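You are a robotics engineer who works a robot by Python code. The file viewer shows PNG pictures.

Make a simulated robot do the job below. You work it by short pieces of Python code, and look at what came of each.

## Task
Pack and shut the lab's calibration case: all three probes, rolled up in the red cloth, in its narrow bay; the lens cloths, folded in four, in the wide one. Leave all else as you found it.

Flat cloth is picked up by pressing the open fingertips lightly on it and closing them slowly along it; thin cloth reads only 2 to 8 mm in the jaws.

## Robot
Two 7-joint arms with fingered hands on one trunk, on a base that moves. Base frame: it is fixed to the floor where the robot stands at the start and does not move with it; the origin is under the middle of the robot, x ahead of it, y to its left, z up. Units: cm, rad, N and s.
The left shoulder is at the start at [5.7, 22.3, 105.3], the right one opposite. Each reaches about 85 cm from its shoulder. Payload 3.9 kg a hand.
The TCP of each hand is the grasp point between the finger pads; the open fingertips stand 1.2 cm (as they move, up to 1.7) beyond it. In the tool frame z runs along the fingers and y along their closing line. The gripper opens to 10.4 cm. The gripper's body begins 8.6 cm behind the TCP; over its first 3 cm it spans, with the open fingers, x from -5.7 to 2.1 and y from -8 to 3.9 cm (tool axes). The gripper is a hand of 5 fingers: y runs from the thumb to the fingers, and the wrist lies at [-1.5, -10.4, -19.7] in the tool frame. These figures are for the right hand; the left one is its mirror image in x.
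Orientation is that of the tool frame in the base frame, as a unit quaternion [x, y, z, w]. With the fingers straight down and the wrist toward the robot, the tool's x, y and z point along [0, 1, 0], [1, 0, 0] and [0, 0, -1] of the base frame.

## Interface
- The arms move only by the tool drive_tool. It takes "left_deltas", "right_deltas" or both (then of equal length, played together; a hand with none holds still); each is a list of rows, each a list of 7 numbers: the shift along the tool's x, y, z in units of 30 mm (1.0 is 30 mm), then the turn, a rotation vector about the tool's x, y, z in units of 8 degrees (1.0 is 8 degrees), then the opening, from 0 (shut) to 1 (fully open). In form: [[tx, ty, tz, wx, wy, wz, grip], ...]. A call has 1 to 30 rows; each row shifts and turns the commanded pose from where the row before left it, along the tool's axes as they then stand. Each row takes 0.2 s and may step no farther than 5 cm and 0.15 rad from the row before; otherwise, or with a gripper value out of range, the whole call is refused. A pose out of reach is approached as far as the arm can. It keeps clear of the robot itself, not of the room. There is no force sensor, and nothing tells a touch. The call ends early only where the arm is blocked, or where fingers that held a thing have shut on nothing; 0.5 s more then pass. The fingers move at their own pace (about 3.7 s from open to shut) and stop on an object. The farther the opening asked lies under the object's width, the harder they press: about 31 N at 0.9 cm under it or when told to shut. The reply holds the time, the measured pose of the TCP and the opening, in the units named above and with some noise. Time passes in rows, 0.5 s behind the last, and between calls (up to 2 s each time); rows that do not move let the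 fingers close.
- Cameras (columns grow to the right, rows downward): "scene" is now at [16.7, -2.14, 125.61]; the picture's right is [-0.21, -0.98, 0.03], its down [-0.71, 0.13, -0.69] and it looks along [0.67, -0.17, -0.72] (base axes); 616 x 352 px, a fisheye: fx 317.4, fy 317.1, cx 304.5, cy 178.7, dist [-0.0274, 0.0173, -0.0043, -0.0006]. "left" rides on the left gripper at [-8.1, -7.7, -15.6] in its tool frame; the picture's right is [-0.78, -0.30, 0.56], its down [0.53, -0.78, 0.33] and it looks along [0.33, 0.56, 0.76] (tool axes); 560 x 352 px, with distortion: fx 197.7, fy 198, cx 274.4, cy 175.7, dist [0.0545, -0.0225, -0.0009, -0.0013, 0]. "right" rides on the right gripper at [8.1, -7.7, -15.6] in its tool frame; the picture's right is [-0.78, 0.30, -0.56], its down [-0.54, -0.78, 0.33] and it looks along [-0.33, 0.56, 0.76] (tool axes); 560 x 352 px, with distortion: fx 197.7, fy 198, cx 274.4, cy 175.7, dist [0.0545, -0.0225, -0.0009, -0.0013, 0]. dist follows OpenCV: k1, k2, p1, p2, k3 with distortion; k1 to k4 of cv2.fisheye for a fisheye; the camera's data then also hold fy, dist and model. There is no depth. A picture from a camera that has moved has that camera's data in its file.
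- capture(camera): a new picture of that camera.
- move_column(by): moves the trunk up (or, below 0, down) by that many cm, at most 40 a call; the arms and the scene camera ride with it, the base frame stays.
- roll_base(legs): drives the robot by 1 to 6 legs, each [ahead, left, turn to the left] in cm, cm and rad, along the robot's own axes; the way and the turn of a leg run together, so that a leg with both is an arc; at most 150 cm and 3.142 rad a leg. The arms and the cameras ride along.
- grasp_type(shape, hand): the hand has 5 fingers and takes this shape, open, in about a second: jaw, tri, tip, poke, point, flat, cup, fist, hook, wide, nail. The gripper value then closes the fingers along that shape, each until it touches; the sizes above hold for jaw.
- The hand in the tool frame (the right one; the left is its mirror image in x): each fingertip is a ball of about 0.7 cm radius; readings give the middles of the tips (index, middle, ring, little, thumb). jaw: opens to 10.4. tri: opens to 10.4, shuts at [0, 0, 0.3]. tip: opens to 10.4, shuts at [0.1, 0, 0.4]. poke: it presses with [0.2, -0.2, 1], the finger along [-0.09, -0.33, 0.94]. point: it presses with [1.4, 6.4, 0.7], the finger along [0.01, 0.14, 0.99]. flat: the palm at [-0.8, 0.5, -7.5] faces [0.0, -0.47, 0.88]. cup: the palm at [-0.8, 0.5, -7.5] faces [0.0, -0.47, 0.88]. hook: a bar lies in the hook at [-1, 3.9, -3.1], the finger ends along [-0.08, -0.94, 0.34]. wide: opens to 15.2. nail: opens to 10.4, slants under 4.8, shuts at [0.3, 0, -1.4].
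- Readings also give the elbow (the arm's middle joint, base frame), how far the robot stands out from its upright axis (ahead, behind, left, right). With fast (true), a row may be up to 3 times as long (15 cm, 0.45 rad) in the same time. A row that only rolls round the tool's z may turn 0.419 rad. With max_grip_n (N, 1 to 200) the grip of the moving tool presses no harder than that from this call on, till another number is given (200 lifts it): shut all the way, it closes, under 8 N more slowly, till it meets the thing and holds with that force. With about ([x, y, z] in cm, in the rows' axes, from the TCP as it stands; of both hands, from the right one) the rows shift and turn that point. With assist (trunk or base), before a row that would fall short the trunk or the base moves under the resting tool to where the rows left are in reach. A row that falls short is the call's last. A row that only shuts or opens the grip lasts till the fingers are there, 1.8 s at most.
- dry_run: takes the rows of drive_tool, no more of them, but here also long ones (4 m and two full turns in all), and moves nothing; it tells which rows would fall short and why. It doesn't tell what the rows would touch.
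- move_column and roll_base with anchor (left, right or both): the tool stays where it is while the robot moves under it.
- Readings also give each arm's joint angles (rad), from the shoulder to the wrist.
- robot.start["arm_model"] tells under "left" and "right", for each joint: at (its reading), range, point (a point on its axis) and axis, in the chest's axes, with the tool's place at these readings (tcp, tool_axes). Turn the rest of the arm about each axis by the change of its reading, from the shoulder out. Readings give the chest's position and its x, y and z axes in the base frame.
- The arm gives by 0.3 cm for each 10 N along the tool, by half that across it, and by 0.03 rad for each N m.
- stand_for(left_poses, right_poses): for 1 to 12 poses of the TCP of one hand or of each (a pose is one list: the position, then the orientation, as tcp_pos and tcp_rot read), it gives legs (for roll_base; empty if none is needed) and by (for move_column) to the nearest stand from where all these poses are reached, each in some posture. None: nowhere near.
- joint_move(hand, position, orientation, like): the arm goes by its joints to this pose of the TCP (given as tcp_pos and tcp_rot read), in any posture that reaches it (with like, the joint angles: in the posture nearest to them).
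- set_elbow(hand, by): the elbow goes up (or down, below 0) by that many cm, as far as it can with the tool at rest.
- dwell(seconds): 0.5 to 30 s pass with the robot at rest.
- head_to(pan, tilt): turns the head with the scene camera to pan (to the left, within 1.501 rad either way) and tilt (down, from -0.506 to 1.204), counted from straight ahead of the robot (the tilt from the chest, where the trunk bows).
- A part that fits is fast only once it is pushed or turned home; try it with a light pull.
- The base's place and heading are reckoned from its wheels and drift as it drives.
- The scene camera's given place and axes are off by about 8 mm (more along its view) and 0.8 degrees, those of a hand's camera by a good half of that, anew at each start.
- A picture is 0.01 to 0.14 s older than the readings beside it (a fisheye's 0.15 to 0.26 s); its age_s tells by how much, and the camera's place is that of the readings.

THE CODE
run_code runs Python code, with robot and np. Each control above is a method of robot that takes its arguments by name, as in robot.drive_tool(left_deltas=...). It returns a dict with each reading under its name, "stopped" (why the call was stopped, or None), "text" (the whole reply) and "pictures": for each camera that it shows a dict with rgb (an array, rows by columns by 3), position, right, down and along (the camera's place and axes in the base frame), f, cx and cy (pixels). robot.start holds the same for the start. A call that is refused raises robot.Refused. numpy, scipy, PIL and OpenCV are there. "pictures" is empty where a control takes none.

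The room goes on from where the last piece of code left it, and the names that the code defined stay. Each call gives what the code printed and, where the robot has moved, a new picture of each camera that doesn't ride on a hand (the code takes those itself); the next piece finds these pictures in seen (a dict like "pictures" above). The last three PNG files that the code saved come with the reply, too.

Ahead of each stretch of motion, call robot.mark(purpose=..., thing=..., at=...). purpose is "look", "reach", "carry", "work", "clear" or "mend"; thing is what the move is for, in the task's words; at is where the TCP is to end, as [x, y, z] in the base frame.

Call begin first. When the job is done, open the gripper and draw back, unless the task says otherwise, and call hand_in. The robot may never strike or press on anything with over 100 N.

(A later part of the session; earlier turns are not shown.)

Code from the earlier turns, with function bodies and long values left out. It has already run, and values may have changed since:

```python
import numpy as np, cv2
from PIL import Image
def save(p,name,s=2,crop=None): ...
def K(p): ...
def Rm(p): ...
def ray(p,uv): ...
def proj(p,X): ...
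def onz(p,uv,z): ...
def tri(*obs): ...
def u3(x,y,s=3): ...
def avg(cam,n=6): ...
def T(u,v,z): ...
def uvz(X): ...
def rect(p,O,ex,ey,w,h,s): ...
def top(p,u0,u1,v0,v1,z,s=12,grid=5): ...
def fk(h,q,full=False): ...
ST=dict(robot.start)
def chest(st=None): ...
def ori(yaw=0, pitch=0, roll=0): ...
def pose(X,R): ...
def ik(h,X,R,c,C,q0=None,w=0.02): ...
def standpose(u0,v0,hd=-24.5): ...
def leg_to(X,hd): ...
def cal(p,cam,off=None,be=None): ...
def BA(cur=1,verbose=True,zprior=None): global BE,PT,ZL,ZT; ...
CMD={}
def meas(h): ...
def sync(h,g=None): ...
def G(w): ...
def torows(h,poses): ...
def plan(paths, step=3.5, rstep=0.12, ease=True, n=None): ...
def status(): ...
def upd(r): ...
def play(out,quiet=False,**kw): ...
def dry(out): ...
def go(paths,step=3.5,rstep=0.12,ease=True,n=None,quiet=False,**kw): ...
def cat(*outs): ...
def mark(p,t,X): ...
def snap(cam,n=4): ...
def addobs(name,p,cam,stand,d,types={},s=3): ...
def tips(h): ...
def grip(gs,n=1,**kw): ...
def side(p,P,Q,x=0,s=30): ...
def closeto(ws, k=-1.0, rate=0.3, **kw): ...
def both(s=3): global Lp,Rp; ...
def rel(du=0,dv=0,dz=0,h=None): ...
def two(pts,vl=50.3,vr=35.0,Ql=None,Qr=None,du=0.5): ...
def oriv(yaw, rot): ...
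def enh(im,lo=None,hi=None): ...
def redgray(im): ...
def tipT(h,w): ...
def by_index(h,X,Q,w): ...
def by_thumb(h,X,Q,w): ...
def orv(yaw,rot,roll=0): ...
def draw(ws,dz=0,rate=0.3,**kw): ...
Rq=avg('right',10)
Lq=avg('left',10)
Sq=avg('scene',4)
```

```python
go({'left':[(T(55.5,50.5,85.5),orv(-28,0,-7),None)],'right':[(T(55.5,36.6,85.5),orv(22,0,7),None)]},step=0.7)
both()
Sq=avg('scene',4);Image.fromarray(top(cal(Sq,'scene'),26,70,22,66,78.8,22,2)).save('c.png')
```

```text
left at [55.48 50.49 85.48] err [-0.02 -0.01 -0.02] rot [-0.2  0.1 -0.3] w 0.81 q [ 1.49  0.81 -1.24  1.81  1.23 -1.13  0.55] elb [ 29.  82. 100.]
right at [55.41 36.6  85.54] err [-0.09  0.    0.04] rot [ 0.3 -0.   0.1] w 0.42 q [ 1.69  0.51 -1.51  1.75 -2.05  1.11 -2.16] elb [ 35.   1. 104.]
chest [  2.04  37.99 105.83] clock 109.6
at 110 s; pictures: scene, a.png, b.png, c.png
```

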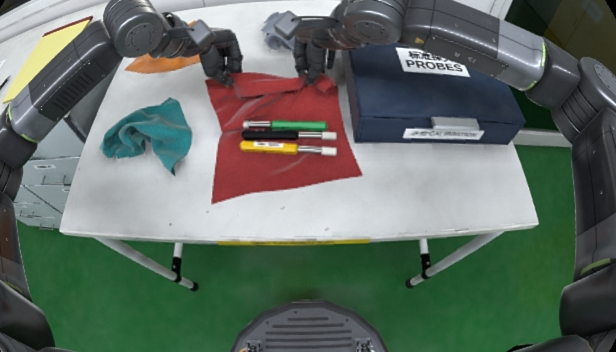

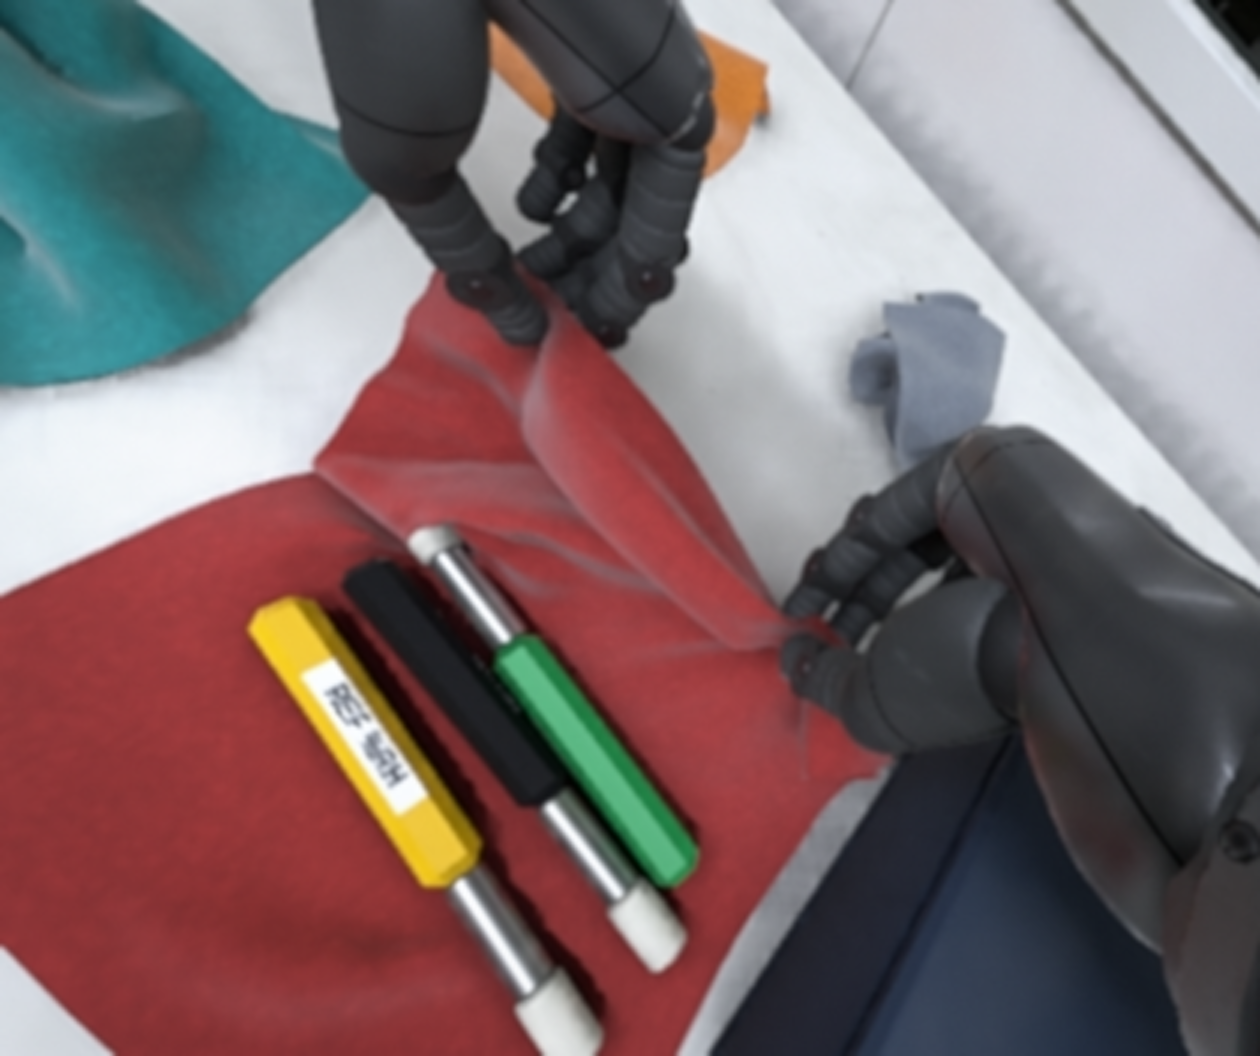

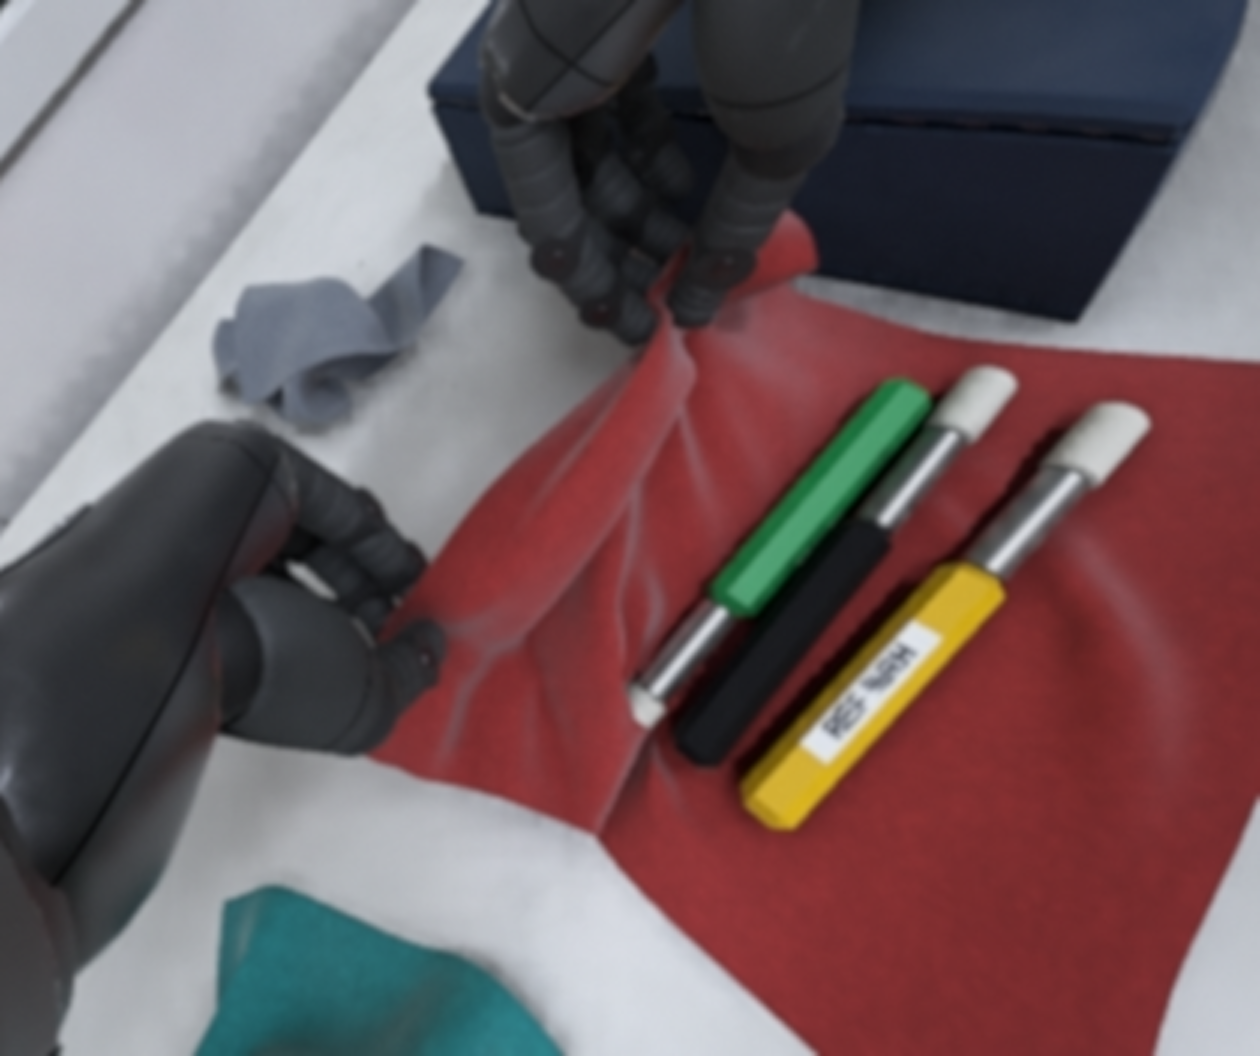

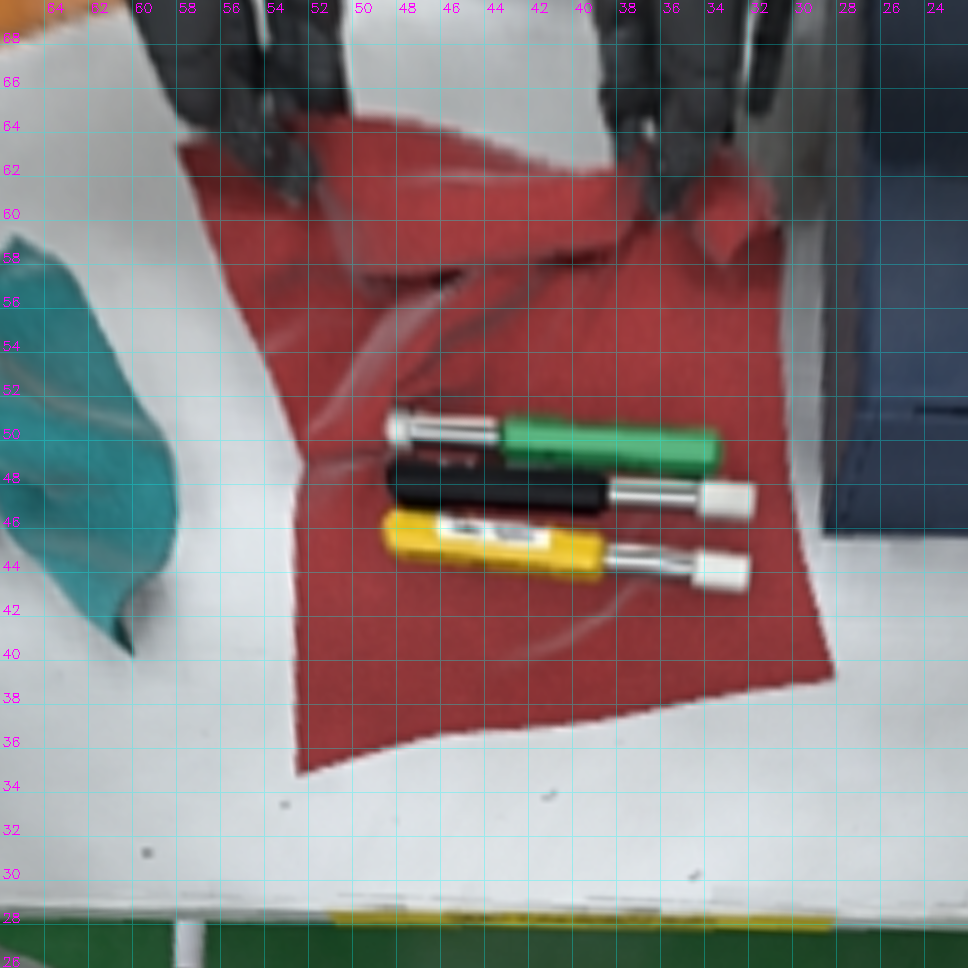

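```python
Rq=avg('right',12);Lq=avg('left',12);Sq=avg('scene',12)
def crop(p,cam,X,half=45,s=8):
    u,v=proj(cal(p,cam),X); u=int(np.clip(u,half,p['rgb'].shape[1]-half));v=int(np.clip(v,half,p['rgb'].shape[0]-half))
    return cv2.resize(p['rgb'][v-half:v+half,u-half:u+half],None,fx=s,fy=s,interpolation=cv2.INTER_CUBIC)
X=T(51,48.5,80)
a=crop(Rq,'right',X);b=crop(Lq,'left',X)
Image.fromarray(np.vstack([np.hstack([a,b]),np.hstack([redgray(a),redgray(b)])])).save('a.png')
c=crop(Sq,'scene',T(53,44,81),80,8);Image.fromarray(redgray(c)).save('b.png')
print(tri((cal(Rq,'right'),u3(447,552)),(cal(Lq,'left'),u3(652+420,697))), uvz(tri((cal(Rq,'right'),u3(447,552)),(cal(Lq,'left'),u3(652+420,697)))[0]))
print(uvz(tri((cal(Rq,'right'),u3(315,468)),(cal(Lq,'left'),u3(598+420,834)))[0]))
```

```text
(array([65.36, 22.37, 78.44]), [2.6, 2.5]) [50.2  47.46 78.44]
[49.12 52.56 78.04]
at 110 s; pictures: a.png, b.png
```

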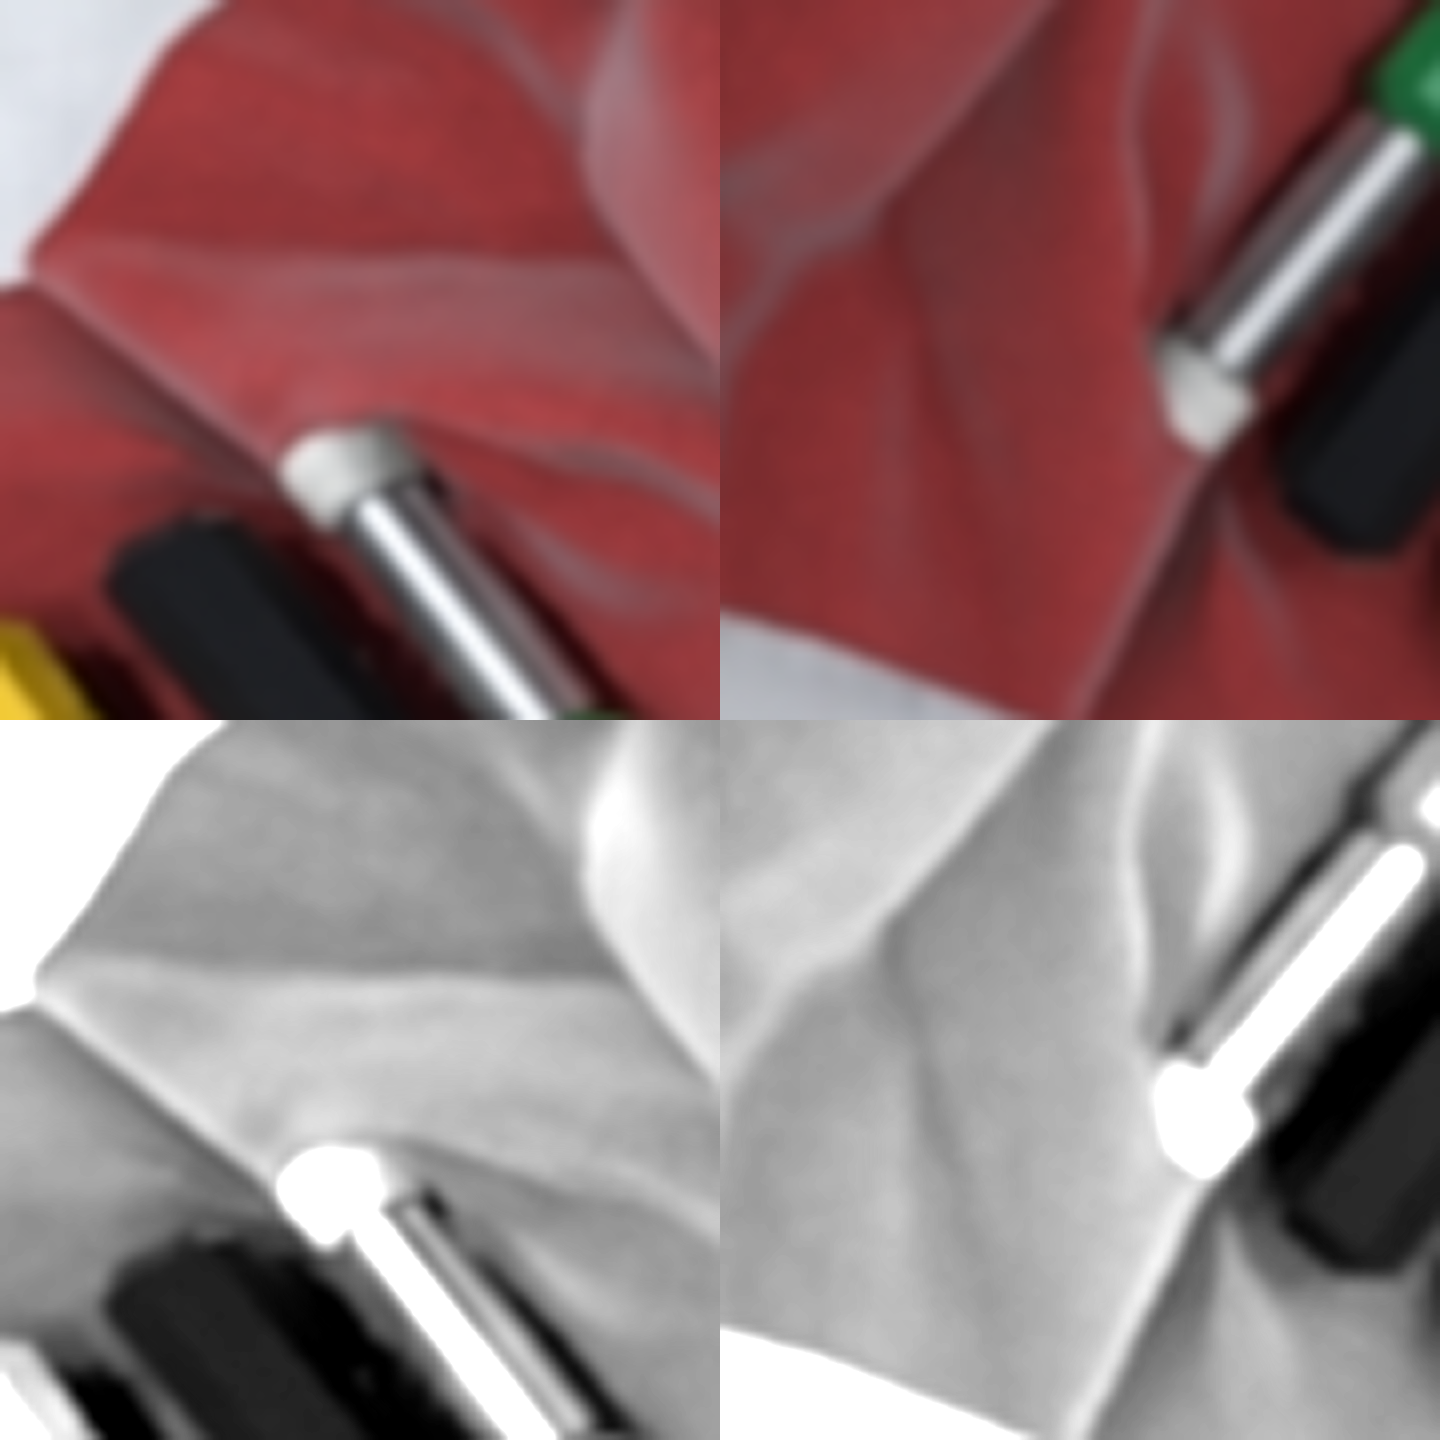

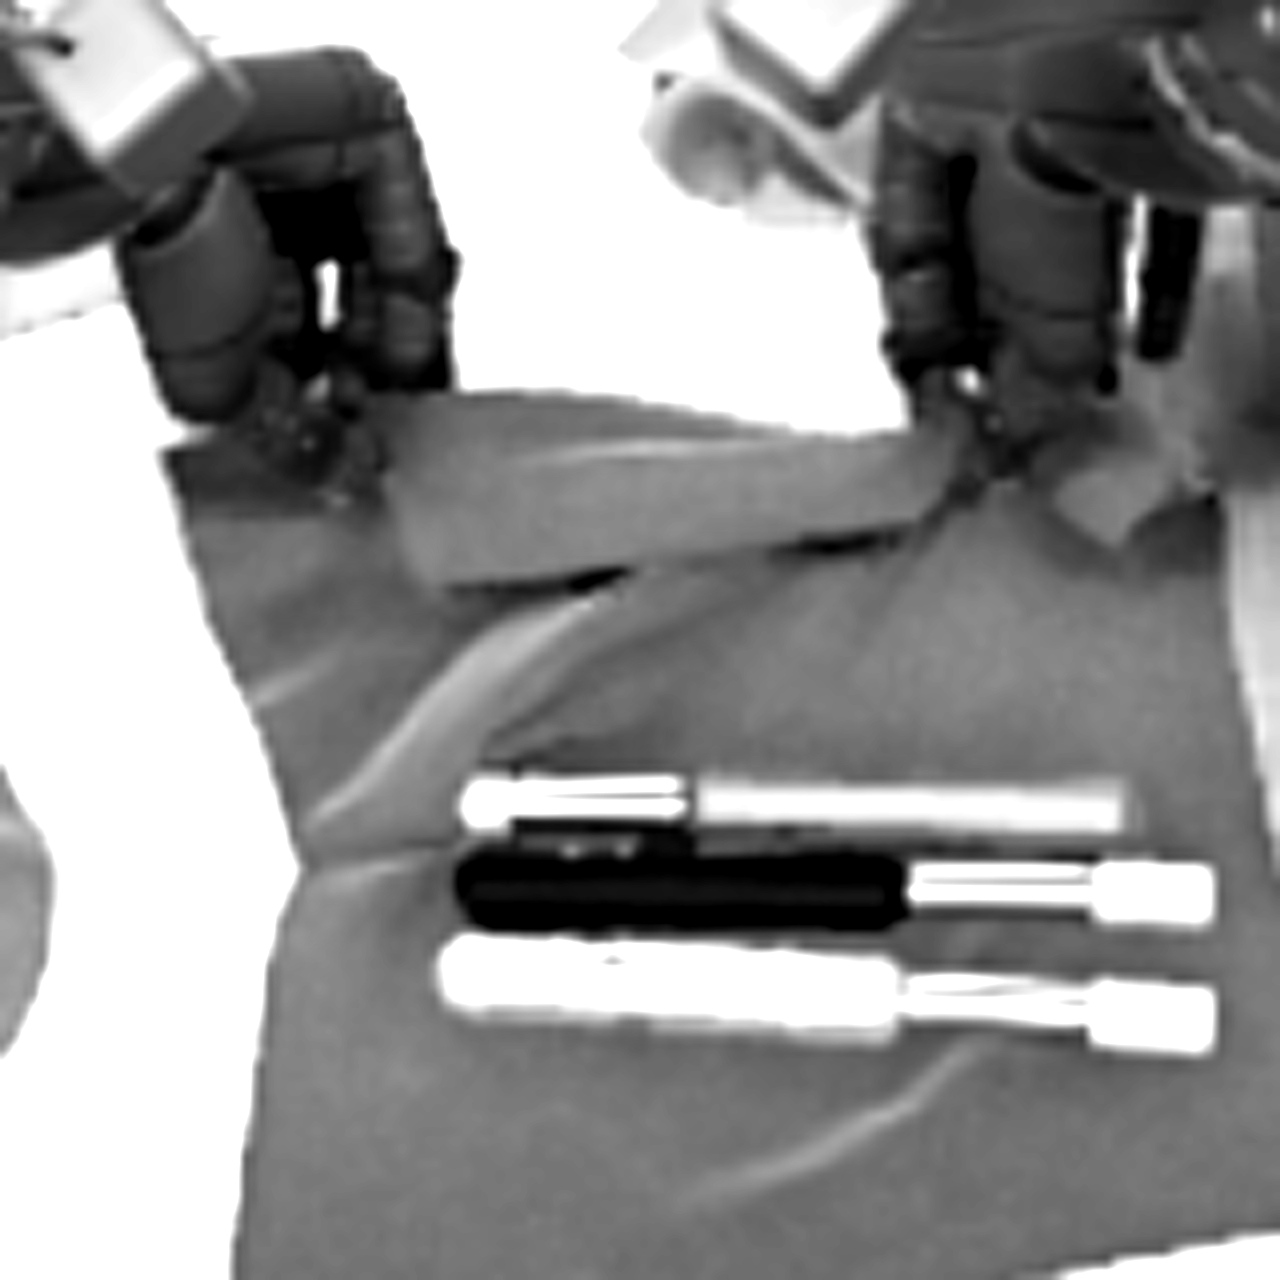

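```python
go({'left':[(T(62,51.0,84.5),None,None)],'right':[(T(57,36.8,84.3),None,None)]},step=0.7)
both()
Sq=avg('scene',4);Image.fromarray(top(cal(Sq,'scene'),26,74,22,66,78.8,20,2)).save('c.png')
```

```text
left at [61.86 50.81 84.43] err [-0.14 -0.19 -0.07] rot [-0.1 -0.  -0.2] w 0.81 q [ 1.5   0.69 -1.26  1.53  1.28 -1.07  0.38] elb [ 32.  79. 100.]
right at [57.01 36.95 84.36] err [0.01 0.15 0.06] rot [ 0.5 -0.1  0.1] w 0.25 q [ 1.67  0.48 -1.52  1.68 -2.06  1.07 -2.19] elb [ 35.   2. 103.]
chest [  2.05  37.98 105.84] clock 112.5
at 113 s; pictures: scene, a.png, b.png, c.png
```

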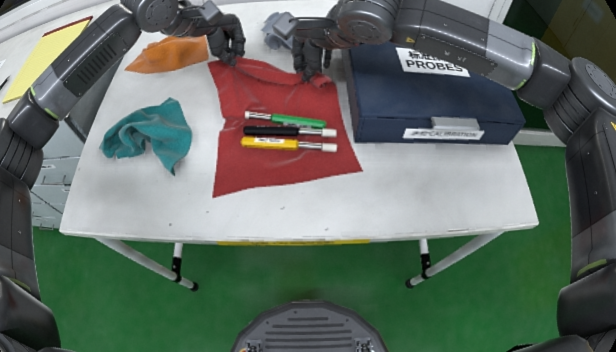

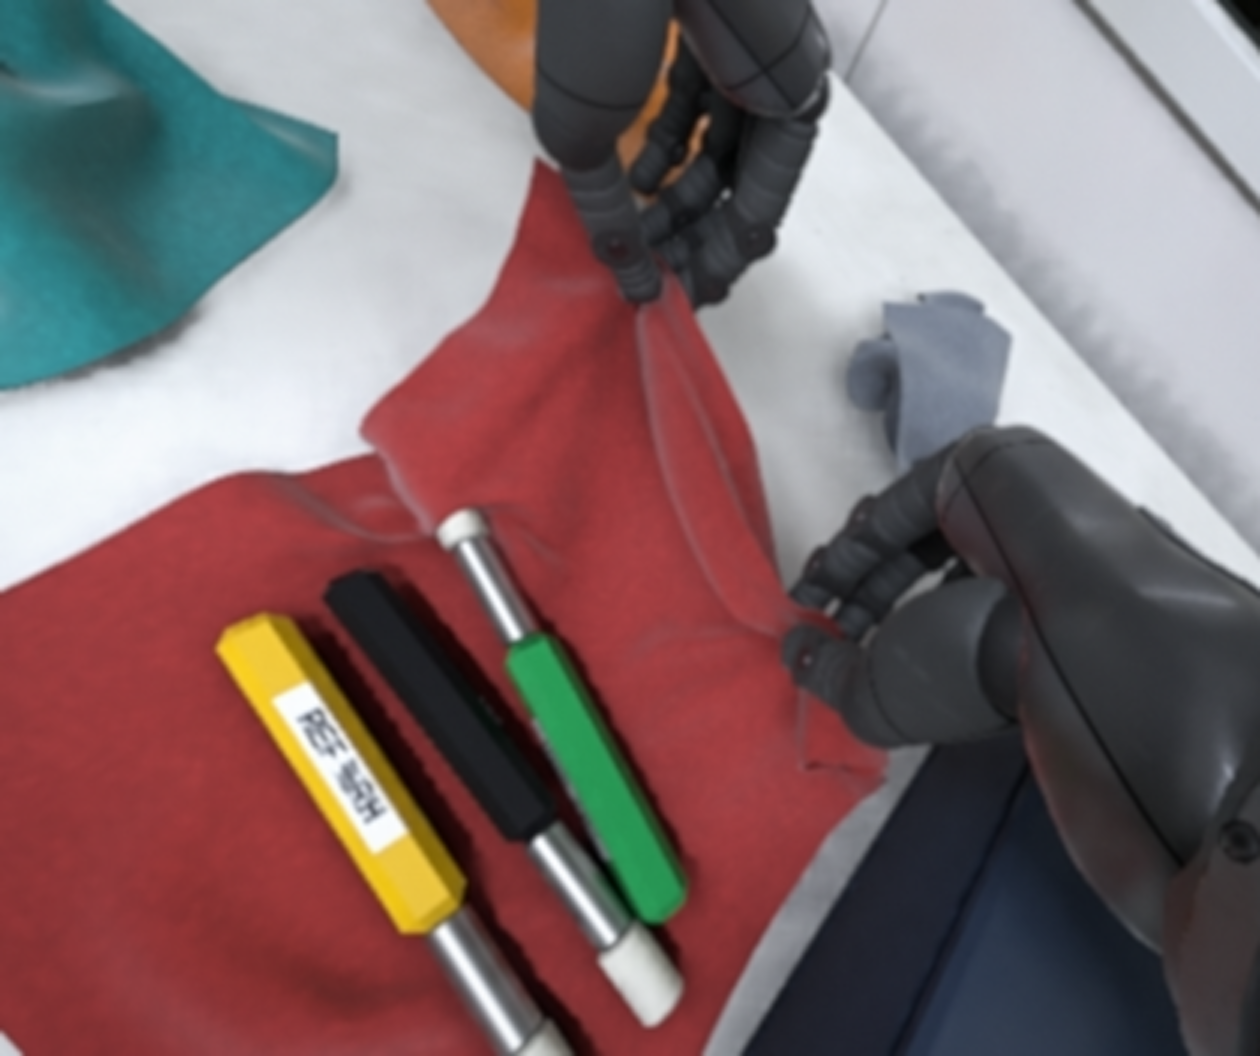

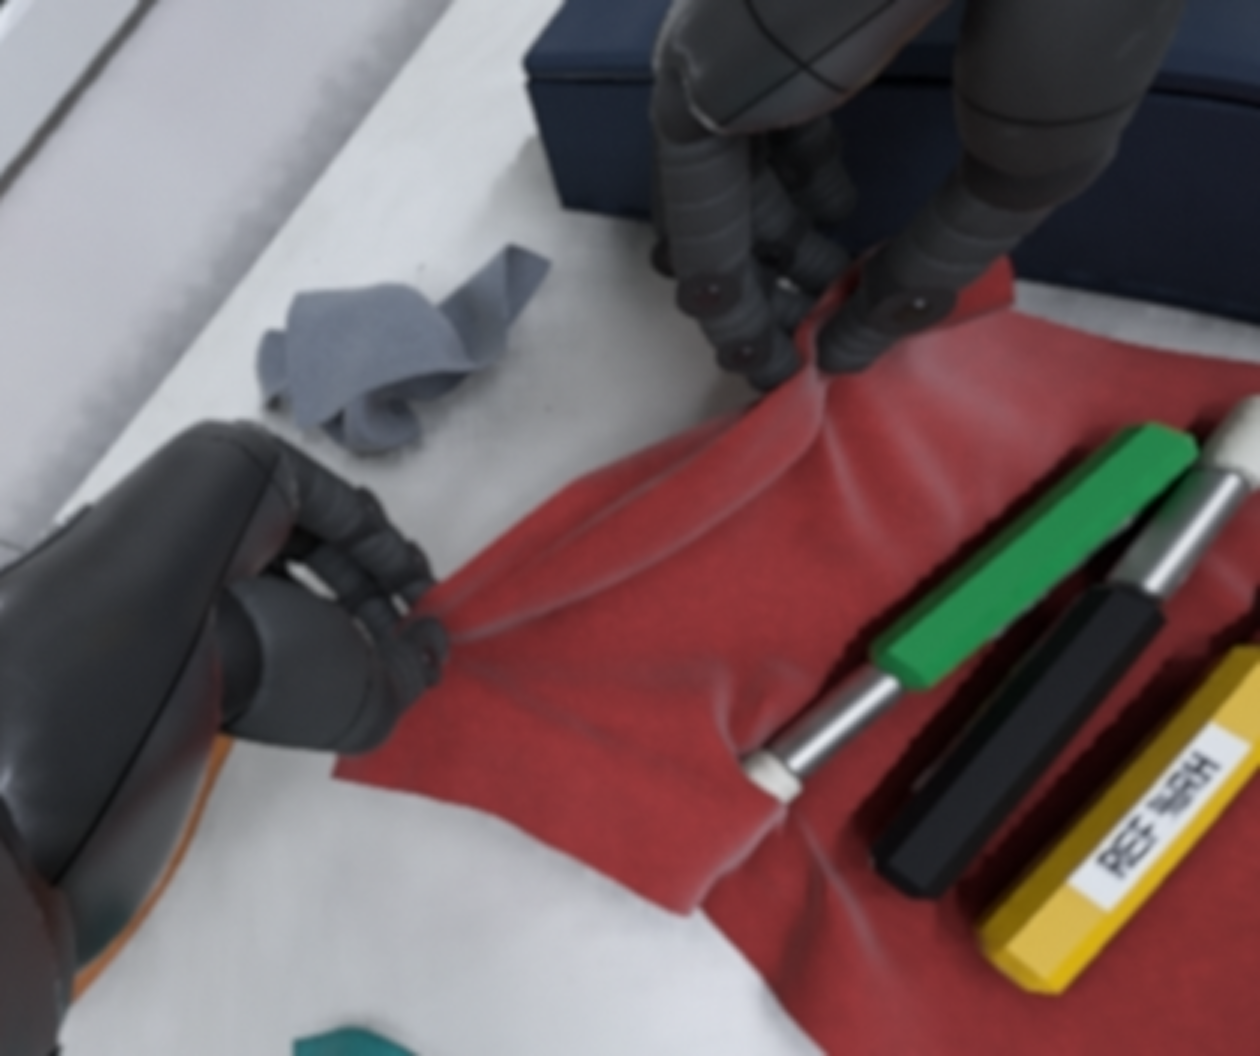

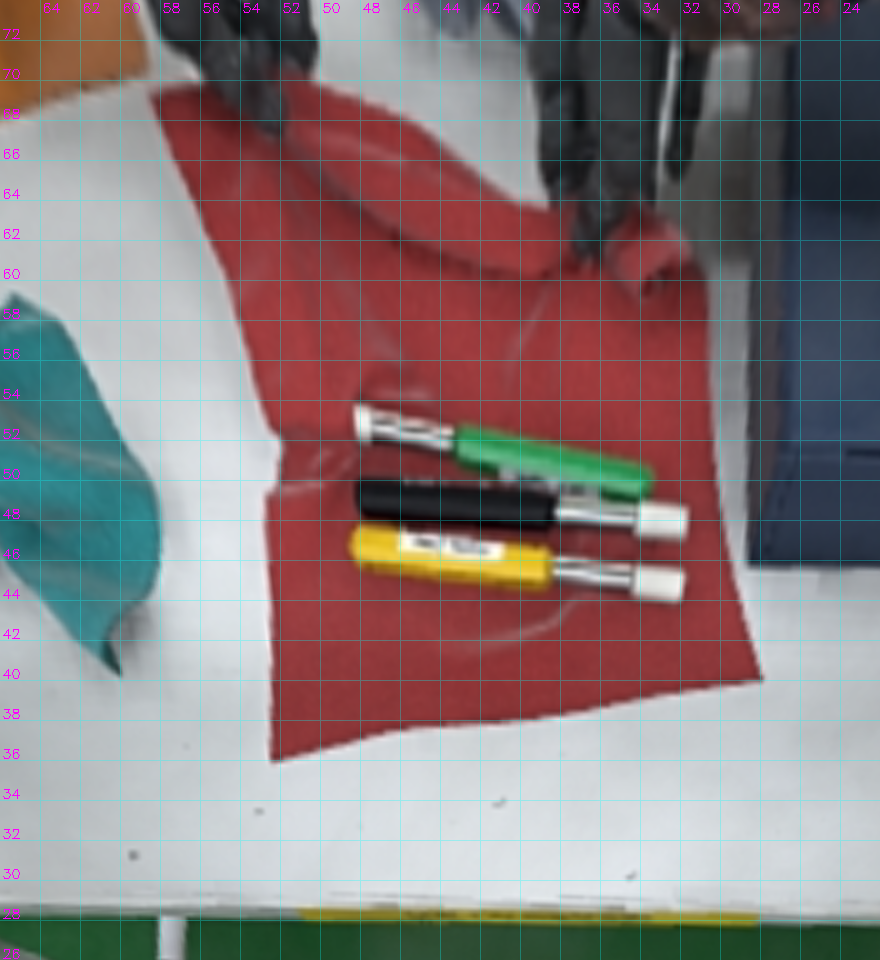

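```python
mark('mend','green probe, snagged in the red cloth',T(51,40.3,79.4))
go({'right':[(T(58.5,37.5,82.3),None,None)],'left':[(T(61.5,51.5,84.0),None,None)]},step=0.8,quiet=True)
go({'right':[(T(59,37.5,82.5),None,G(3.0))]},n=5,ease=False,quiet=True)
o=plan({'right':[(T(58.5,37.8,86),orv(16,0,3),G(3.0)),(T(51.3,40,84),ori(-3),G(2.6))]},step=1.3); d=dry(o)
if 'every row' in d['text']: play(o)
both()
Image.fromarray(np.hstack([top(cal(Lp,'left'),34,68,26,62,79,21,2),top(cal(Rp,'right'),34,68,26,62,79,21,2)])).save('c.png')
```

```text
DRY 11 every row is in reach
right fingertips at the last pose, as now bent (base frame): [[65.4, 14.7, 83.7], [64.6, 13.2, 83.6], [63.8, 11.7, 84.0], [63.5, 10.3, 85.2], [61.2, 16.2, 83.7]]
left at [61.41 51.57 83.97] err [-0.09  0.07 -0.03] rot [ 0.  -0.1  0. ] w 0.81 q [ 1.49  0.72 -1.26  1.55  1.27 -1.06  0.38] elb [ 31.  80. 100.]
right at [51.24 40.01 84.07] err [-0.06  0.01  0.07] rot [ 0.3 -0.1  0. ] w 2.52 q [ 1.72  0.26 -1.6   1.81 -2.24  1.56 -1.53] elb [ 38.   9. 105.]
chest [  2.04  38.04 105.84] clock 117.8
at 118 s; pictures: scene, a.png, b.png, c.png
```

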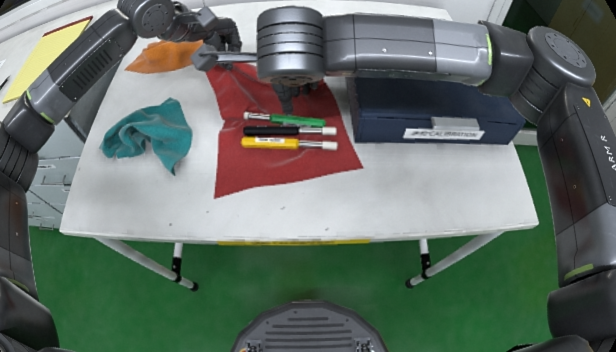

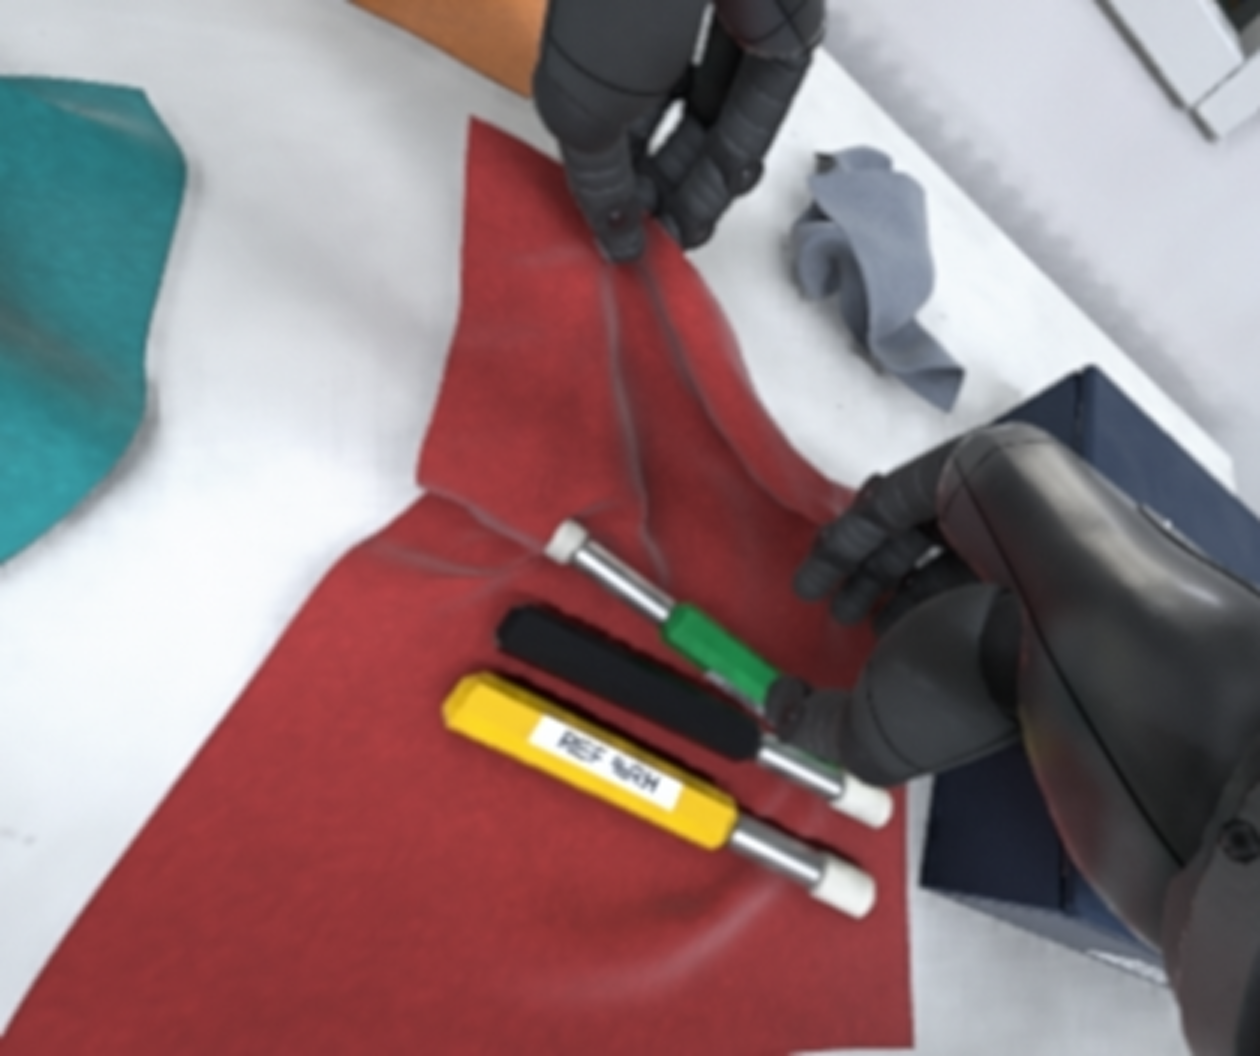

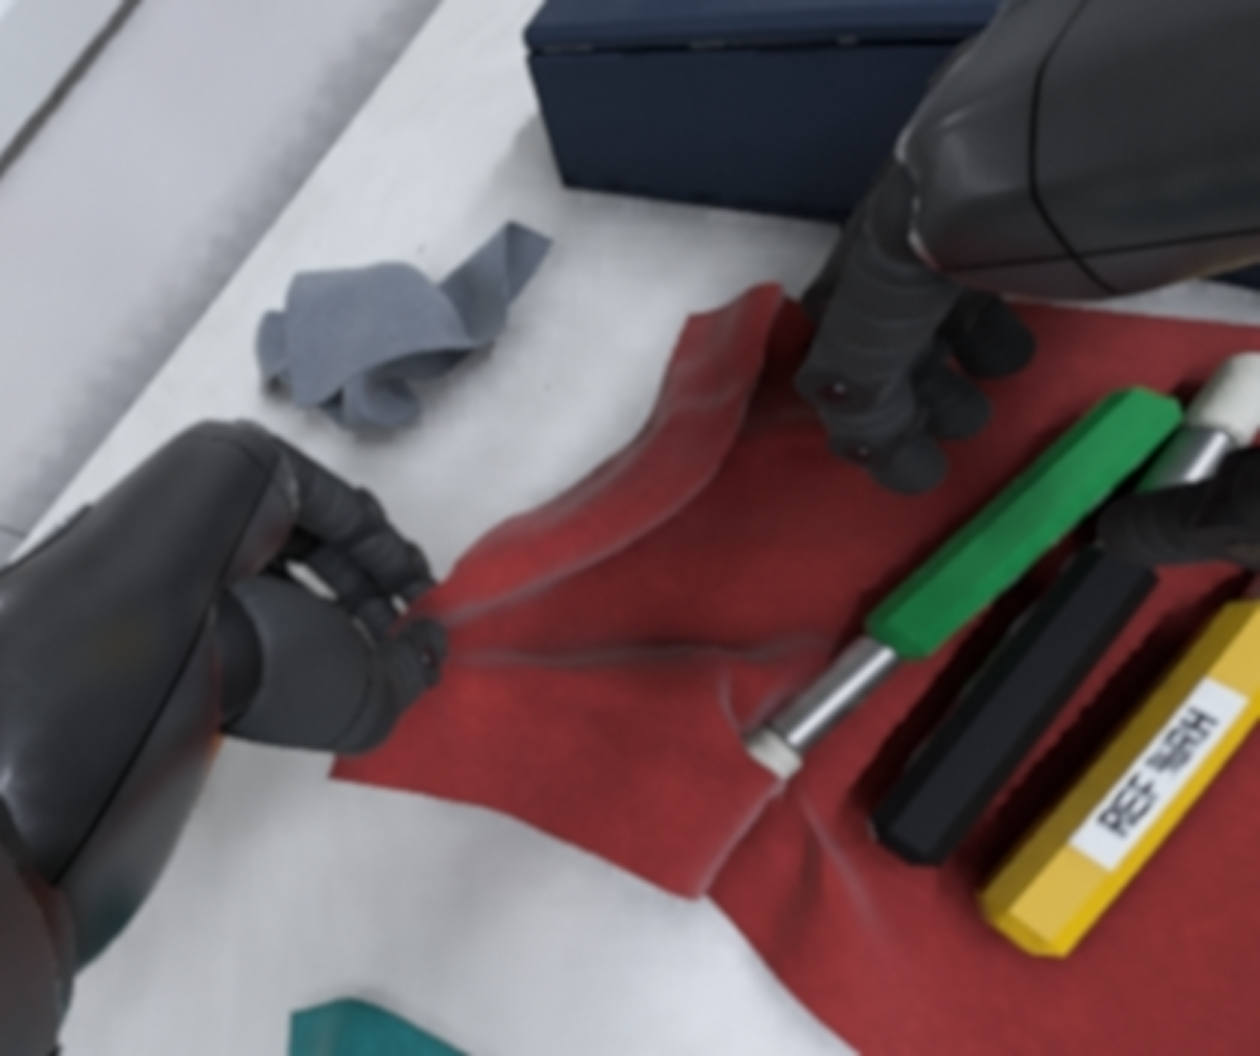

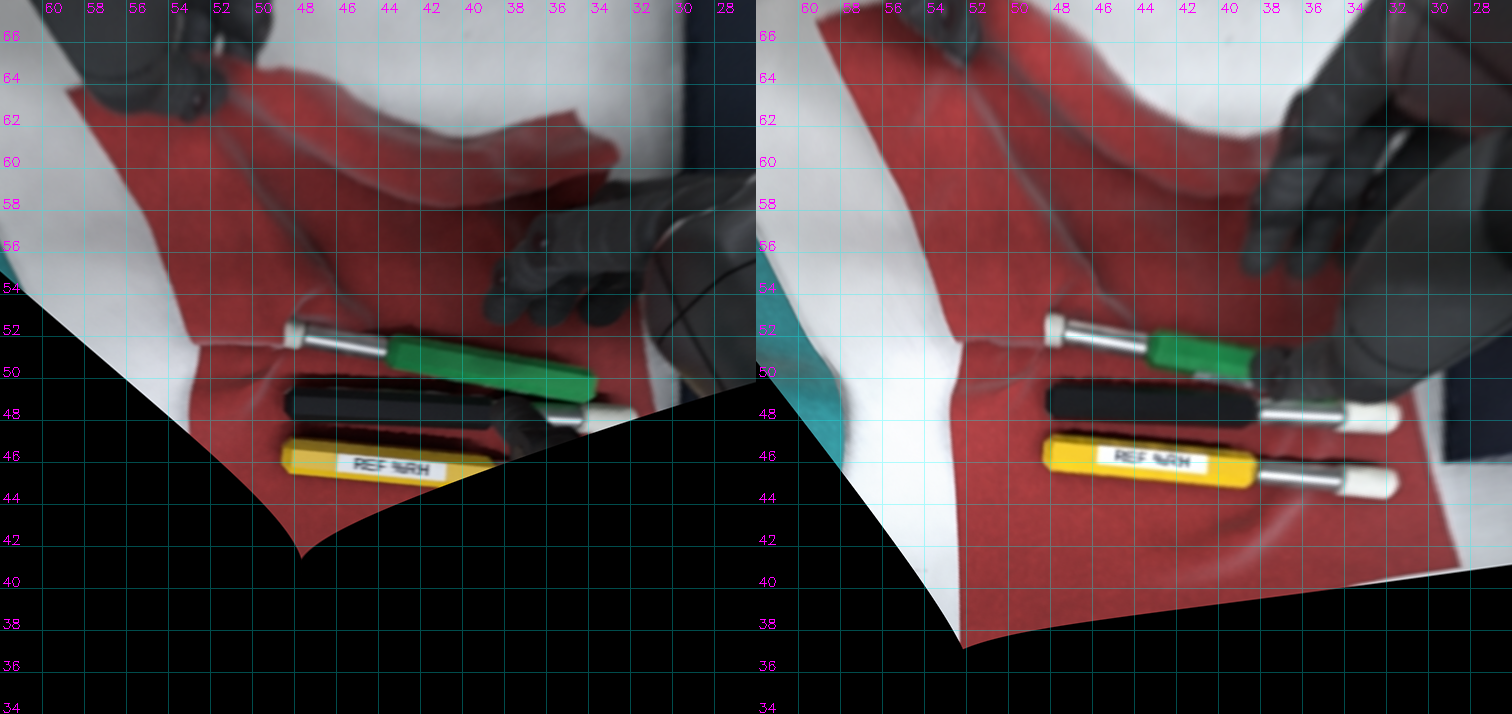

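```python
go({'right':[(T(52.1,41.2,81.3),ori(-4),None)]},step=1.2,quiet=True)
go({'right':[(T(52.1,41.2,79.55),None,None)]},step=0.4,ease=False)
e=uvz(meas('right')[0]-CMD['right'][0])
if e[2]<0.25:
    go({'right':[(None,None,0)]},n=6,ease=False,max_grip_n=12); print(ST['right_fingertips'])
both()
```

```text
left at [61.42 51.56 83.96] err [-0.08  0.06 -0.04] rot [ 0.  -0.1  0. ] w 0.81 q [ 1.49  0.72 -1.26  1.55  1.27 -1.06  0.38] elb [ 31.  80. 100.]
right at [52.02 41.28 79.57] err [-0.08  0.08  0.02] rot [0.1 0.1 0.1] w 2.51 q [ 1.66  0.21 -1.66  1.73 -2.32  1.51 -1.5 ] elb [ 38.  10. 102.]
chest [  2.05  38.04 105.84] clock 120.3
left at [61.41 51.56 83.97] err [-0.09  0.06 -0.03] rot [ 0.  -0.1  0. ] w 0.81 q [ 1.49  0.72 -1.26  1.55  1.27 -1.06  0.38] elb [ 31.  80. 100.]
right at [52.08 41.25 79.57] err [-0.02  0.05  0.02] rot [ 0.1 -0.1  0.1] w 1.64 q [ 1.66  0.21 -1.66  1.73 -2.32  1.5  -1.5 ] elb [ 38.  10. 102.]
chest [  2.04  38.04 105.84] clock 121.9
[[0.53, 1.47, 0.27], [-1.12, 1.5, 0.32], [-2.73, 1.4, -0.02], [-4.27, 1.36, -1.24], [0.11, -1.2, 0.25]]
at 122 s; pictures: scene, a.png, b.png
```

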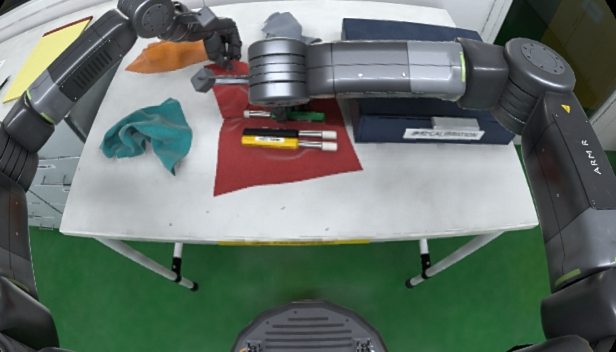

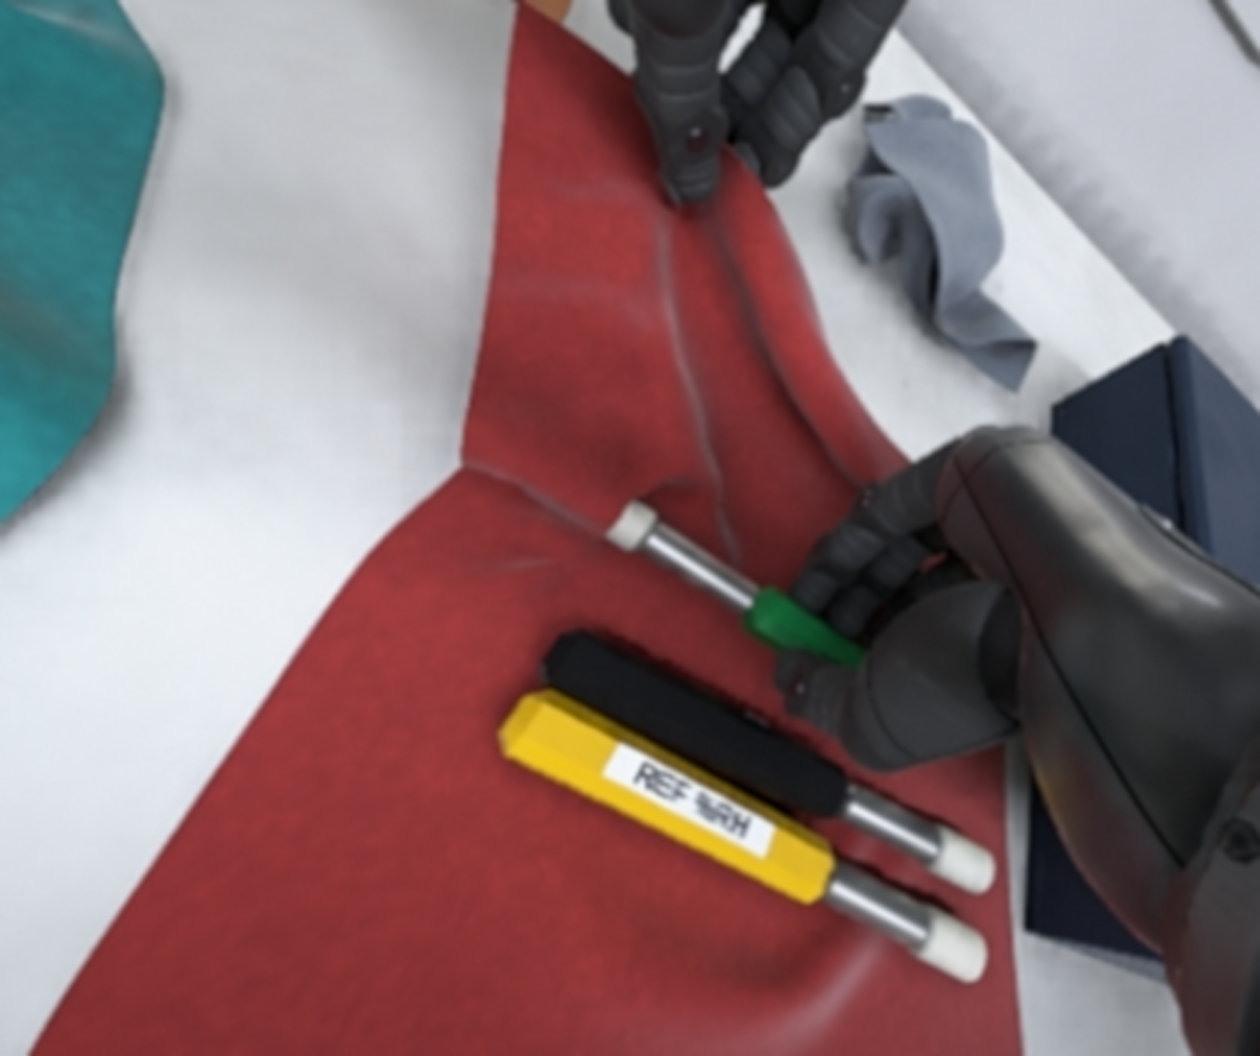

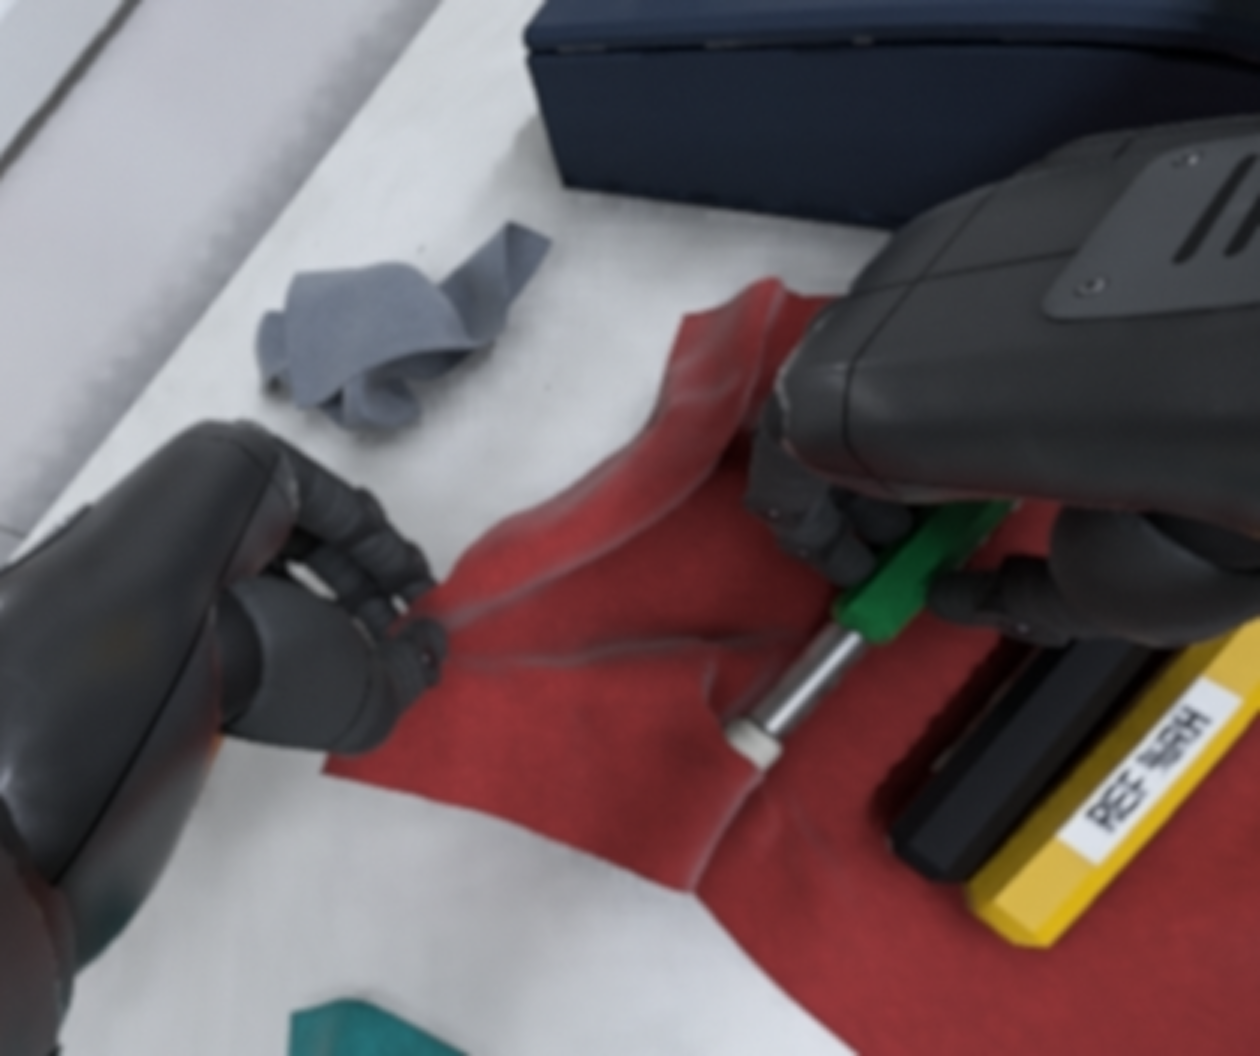

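```python
go({'left':[(T(59.8,55.5,83.3),orv(-35,0,-7),None),(T(57,58.6,82.8),orv(-42,0,-7),None)],'right':[(T(52.1,41.1,80.0),None,None),(T(52.0,40.8,80.3),ori(-8),None)]},step=0.8)
go({'left':[(T(57.3,59.6,83.0),None,None)],'right':[(T(51.7,39.3,80.3),None,None)]},step=0.35,ease=False)
print(ST['right_fingertips']);both()
```

```text
left at [56.89 58.68 82.73] err [-0.11  0.08 -0.07] rot [-0.3 -0.2 -0. ] w 0.79 q [ 1.4   0.93 -1.18  1.62  1.54 -1.05 -0.08] elb [26. 85. 99.]
right at [51.98 40.89 80.33] err [-0.02  0.09  0.03] rot [-0.1 -0.1  0.2] w 1.61 q [ 1.67  0.2  -1.65  1.73 -2.3   1.56 -1.45] elb [ 38.  11. 103.]
chest [  2.01  38.08 105.84] clock 124.9
left at [57.11 59.45 82.94] err [-0.19 -0.15 -0.06] rot [-0.4  0.  -0.1] w 0.77 q [ 1.4   0.94 -1.17  1.6   1.57 -1.06 -0.11] elb [26. 85. 99.]
right at [51.62 39.46 80.39] err [-0.08  0.16  0.09] rot [ 0.2 -0.1  0.2] w 1.6 q [ 1.67  0.24 -1.65  1.78 -2.3   1.56 -1.44] elb [ 38.   9. 103.]
chest [  2.01  38.06 105.84] clock 126.2
[[0.57, 1.55, 0.41], [-1.09, 1.51, 0.41], [-2.73, 1.4, -0.02], [-4.27, 1.36, -1.24], [0.26, -1.14, 0.16]]
at 127 s; pictures: scene, a.png, b.png
```

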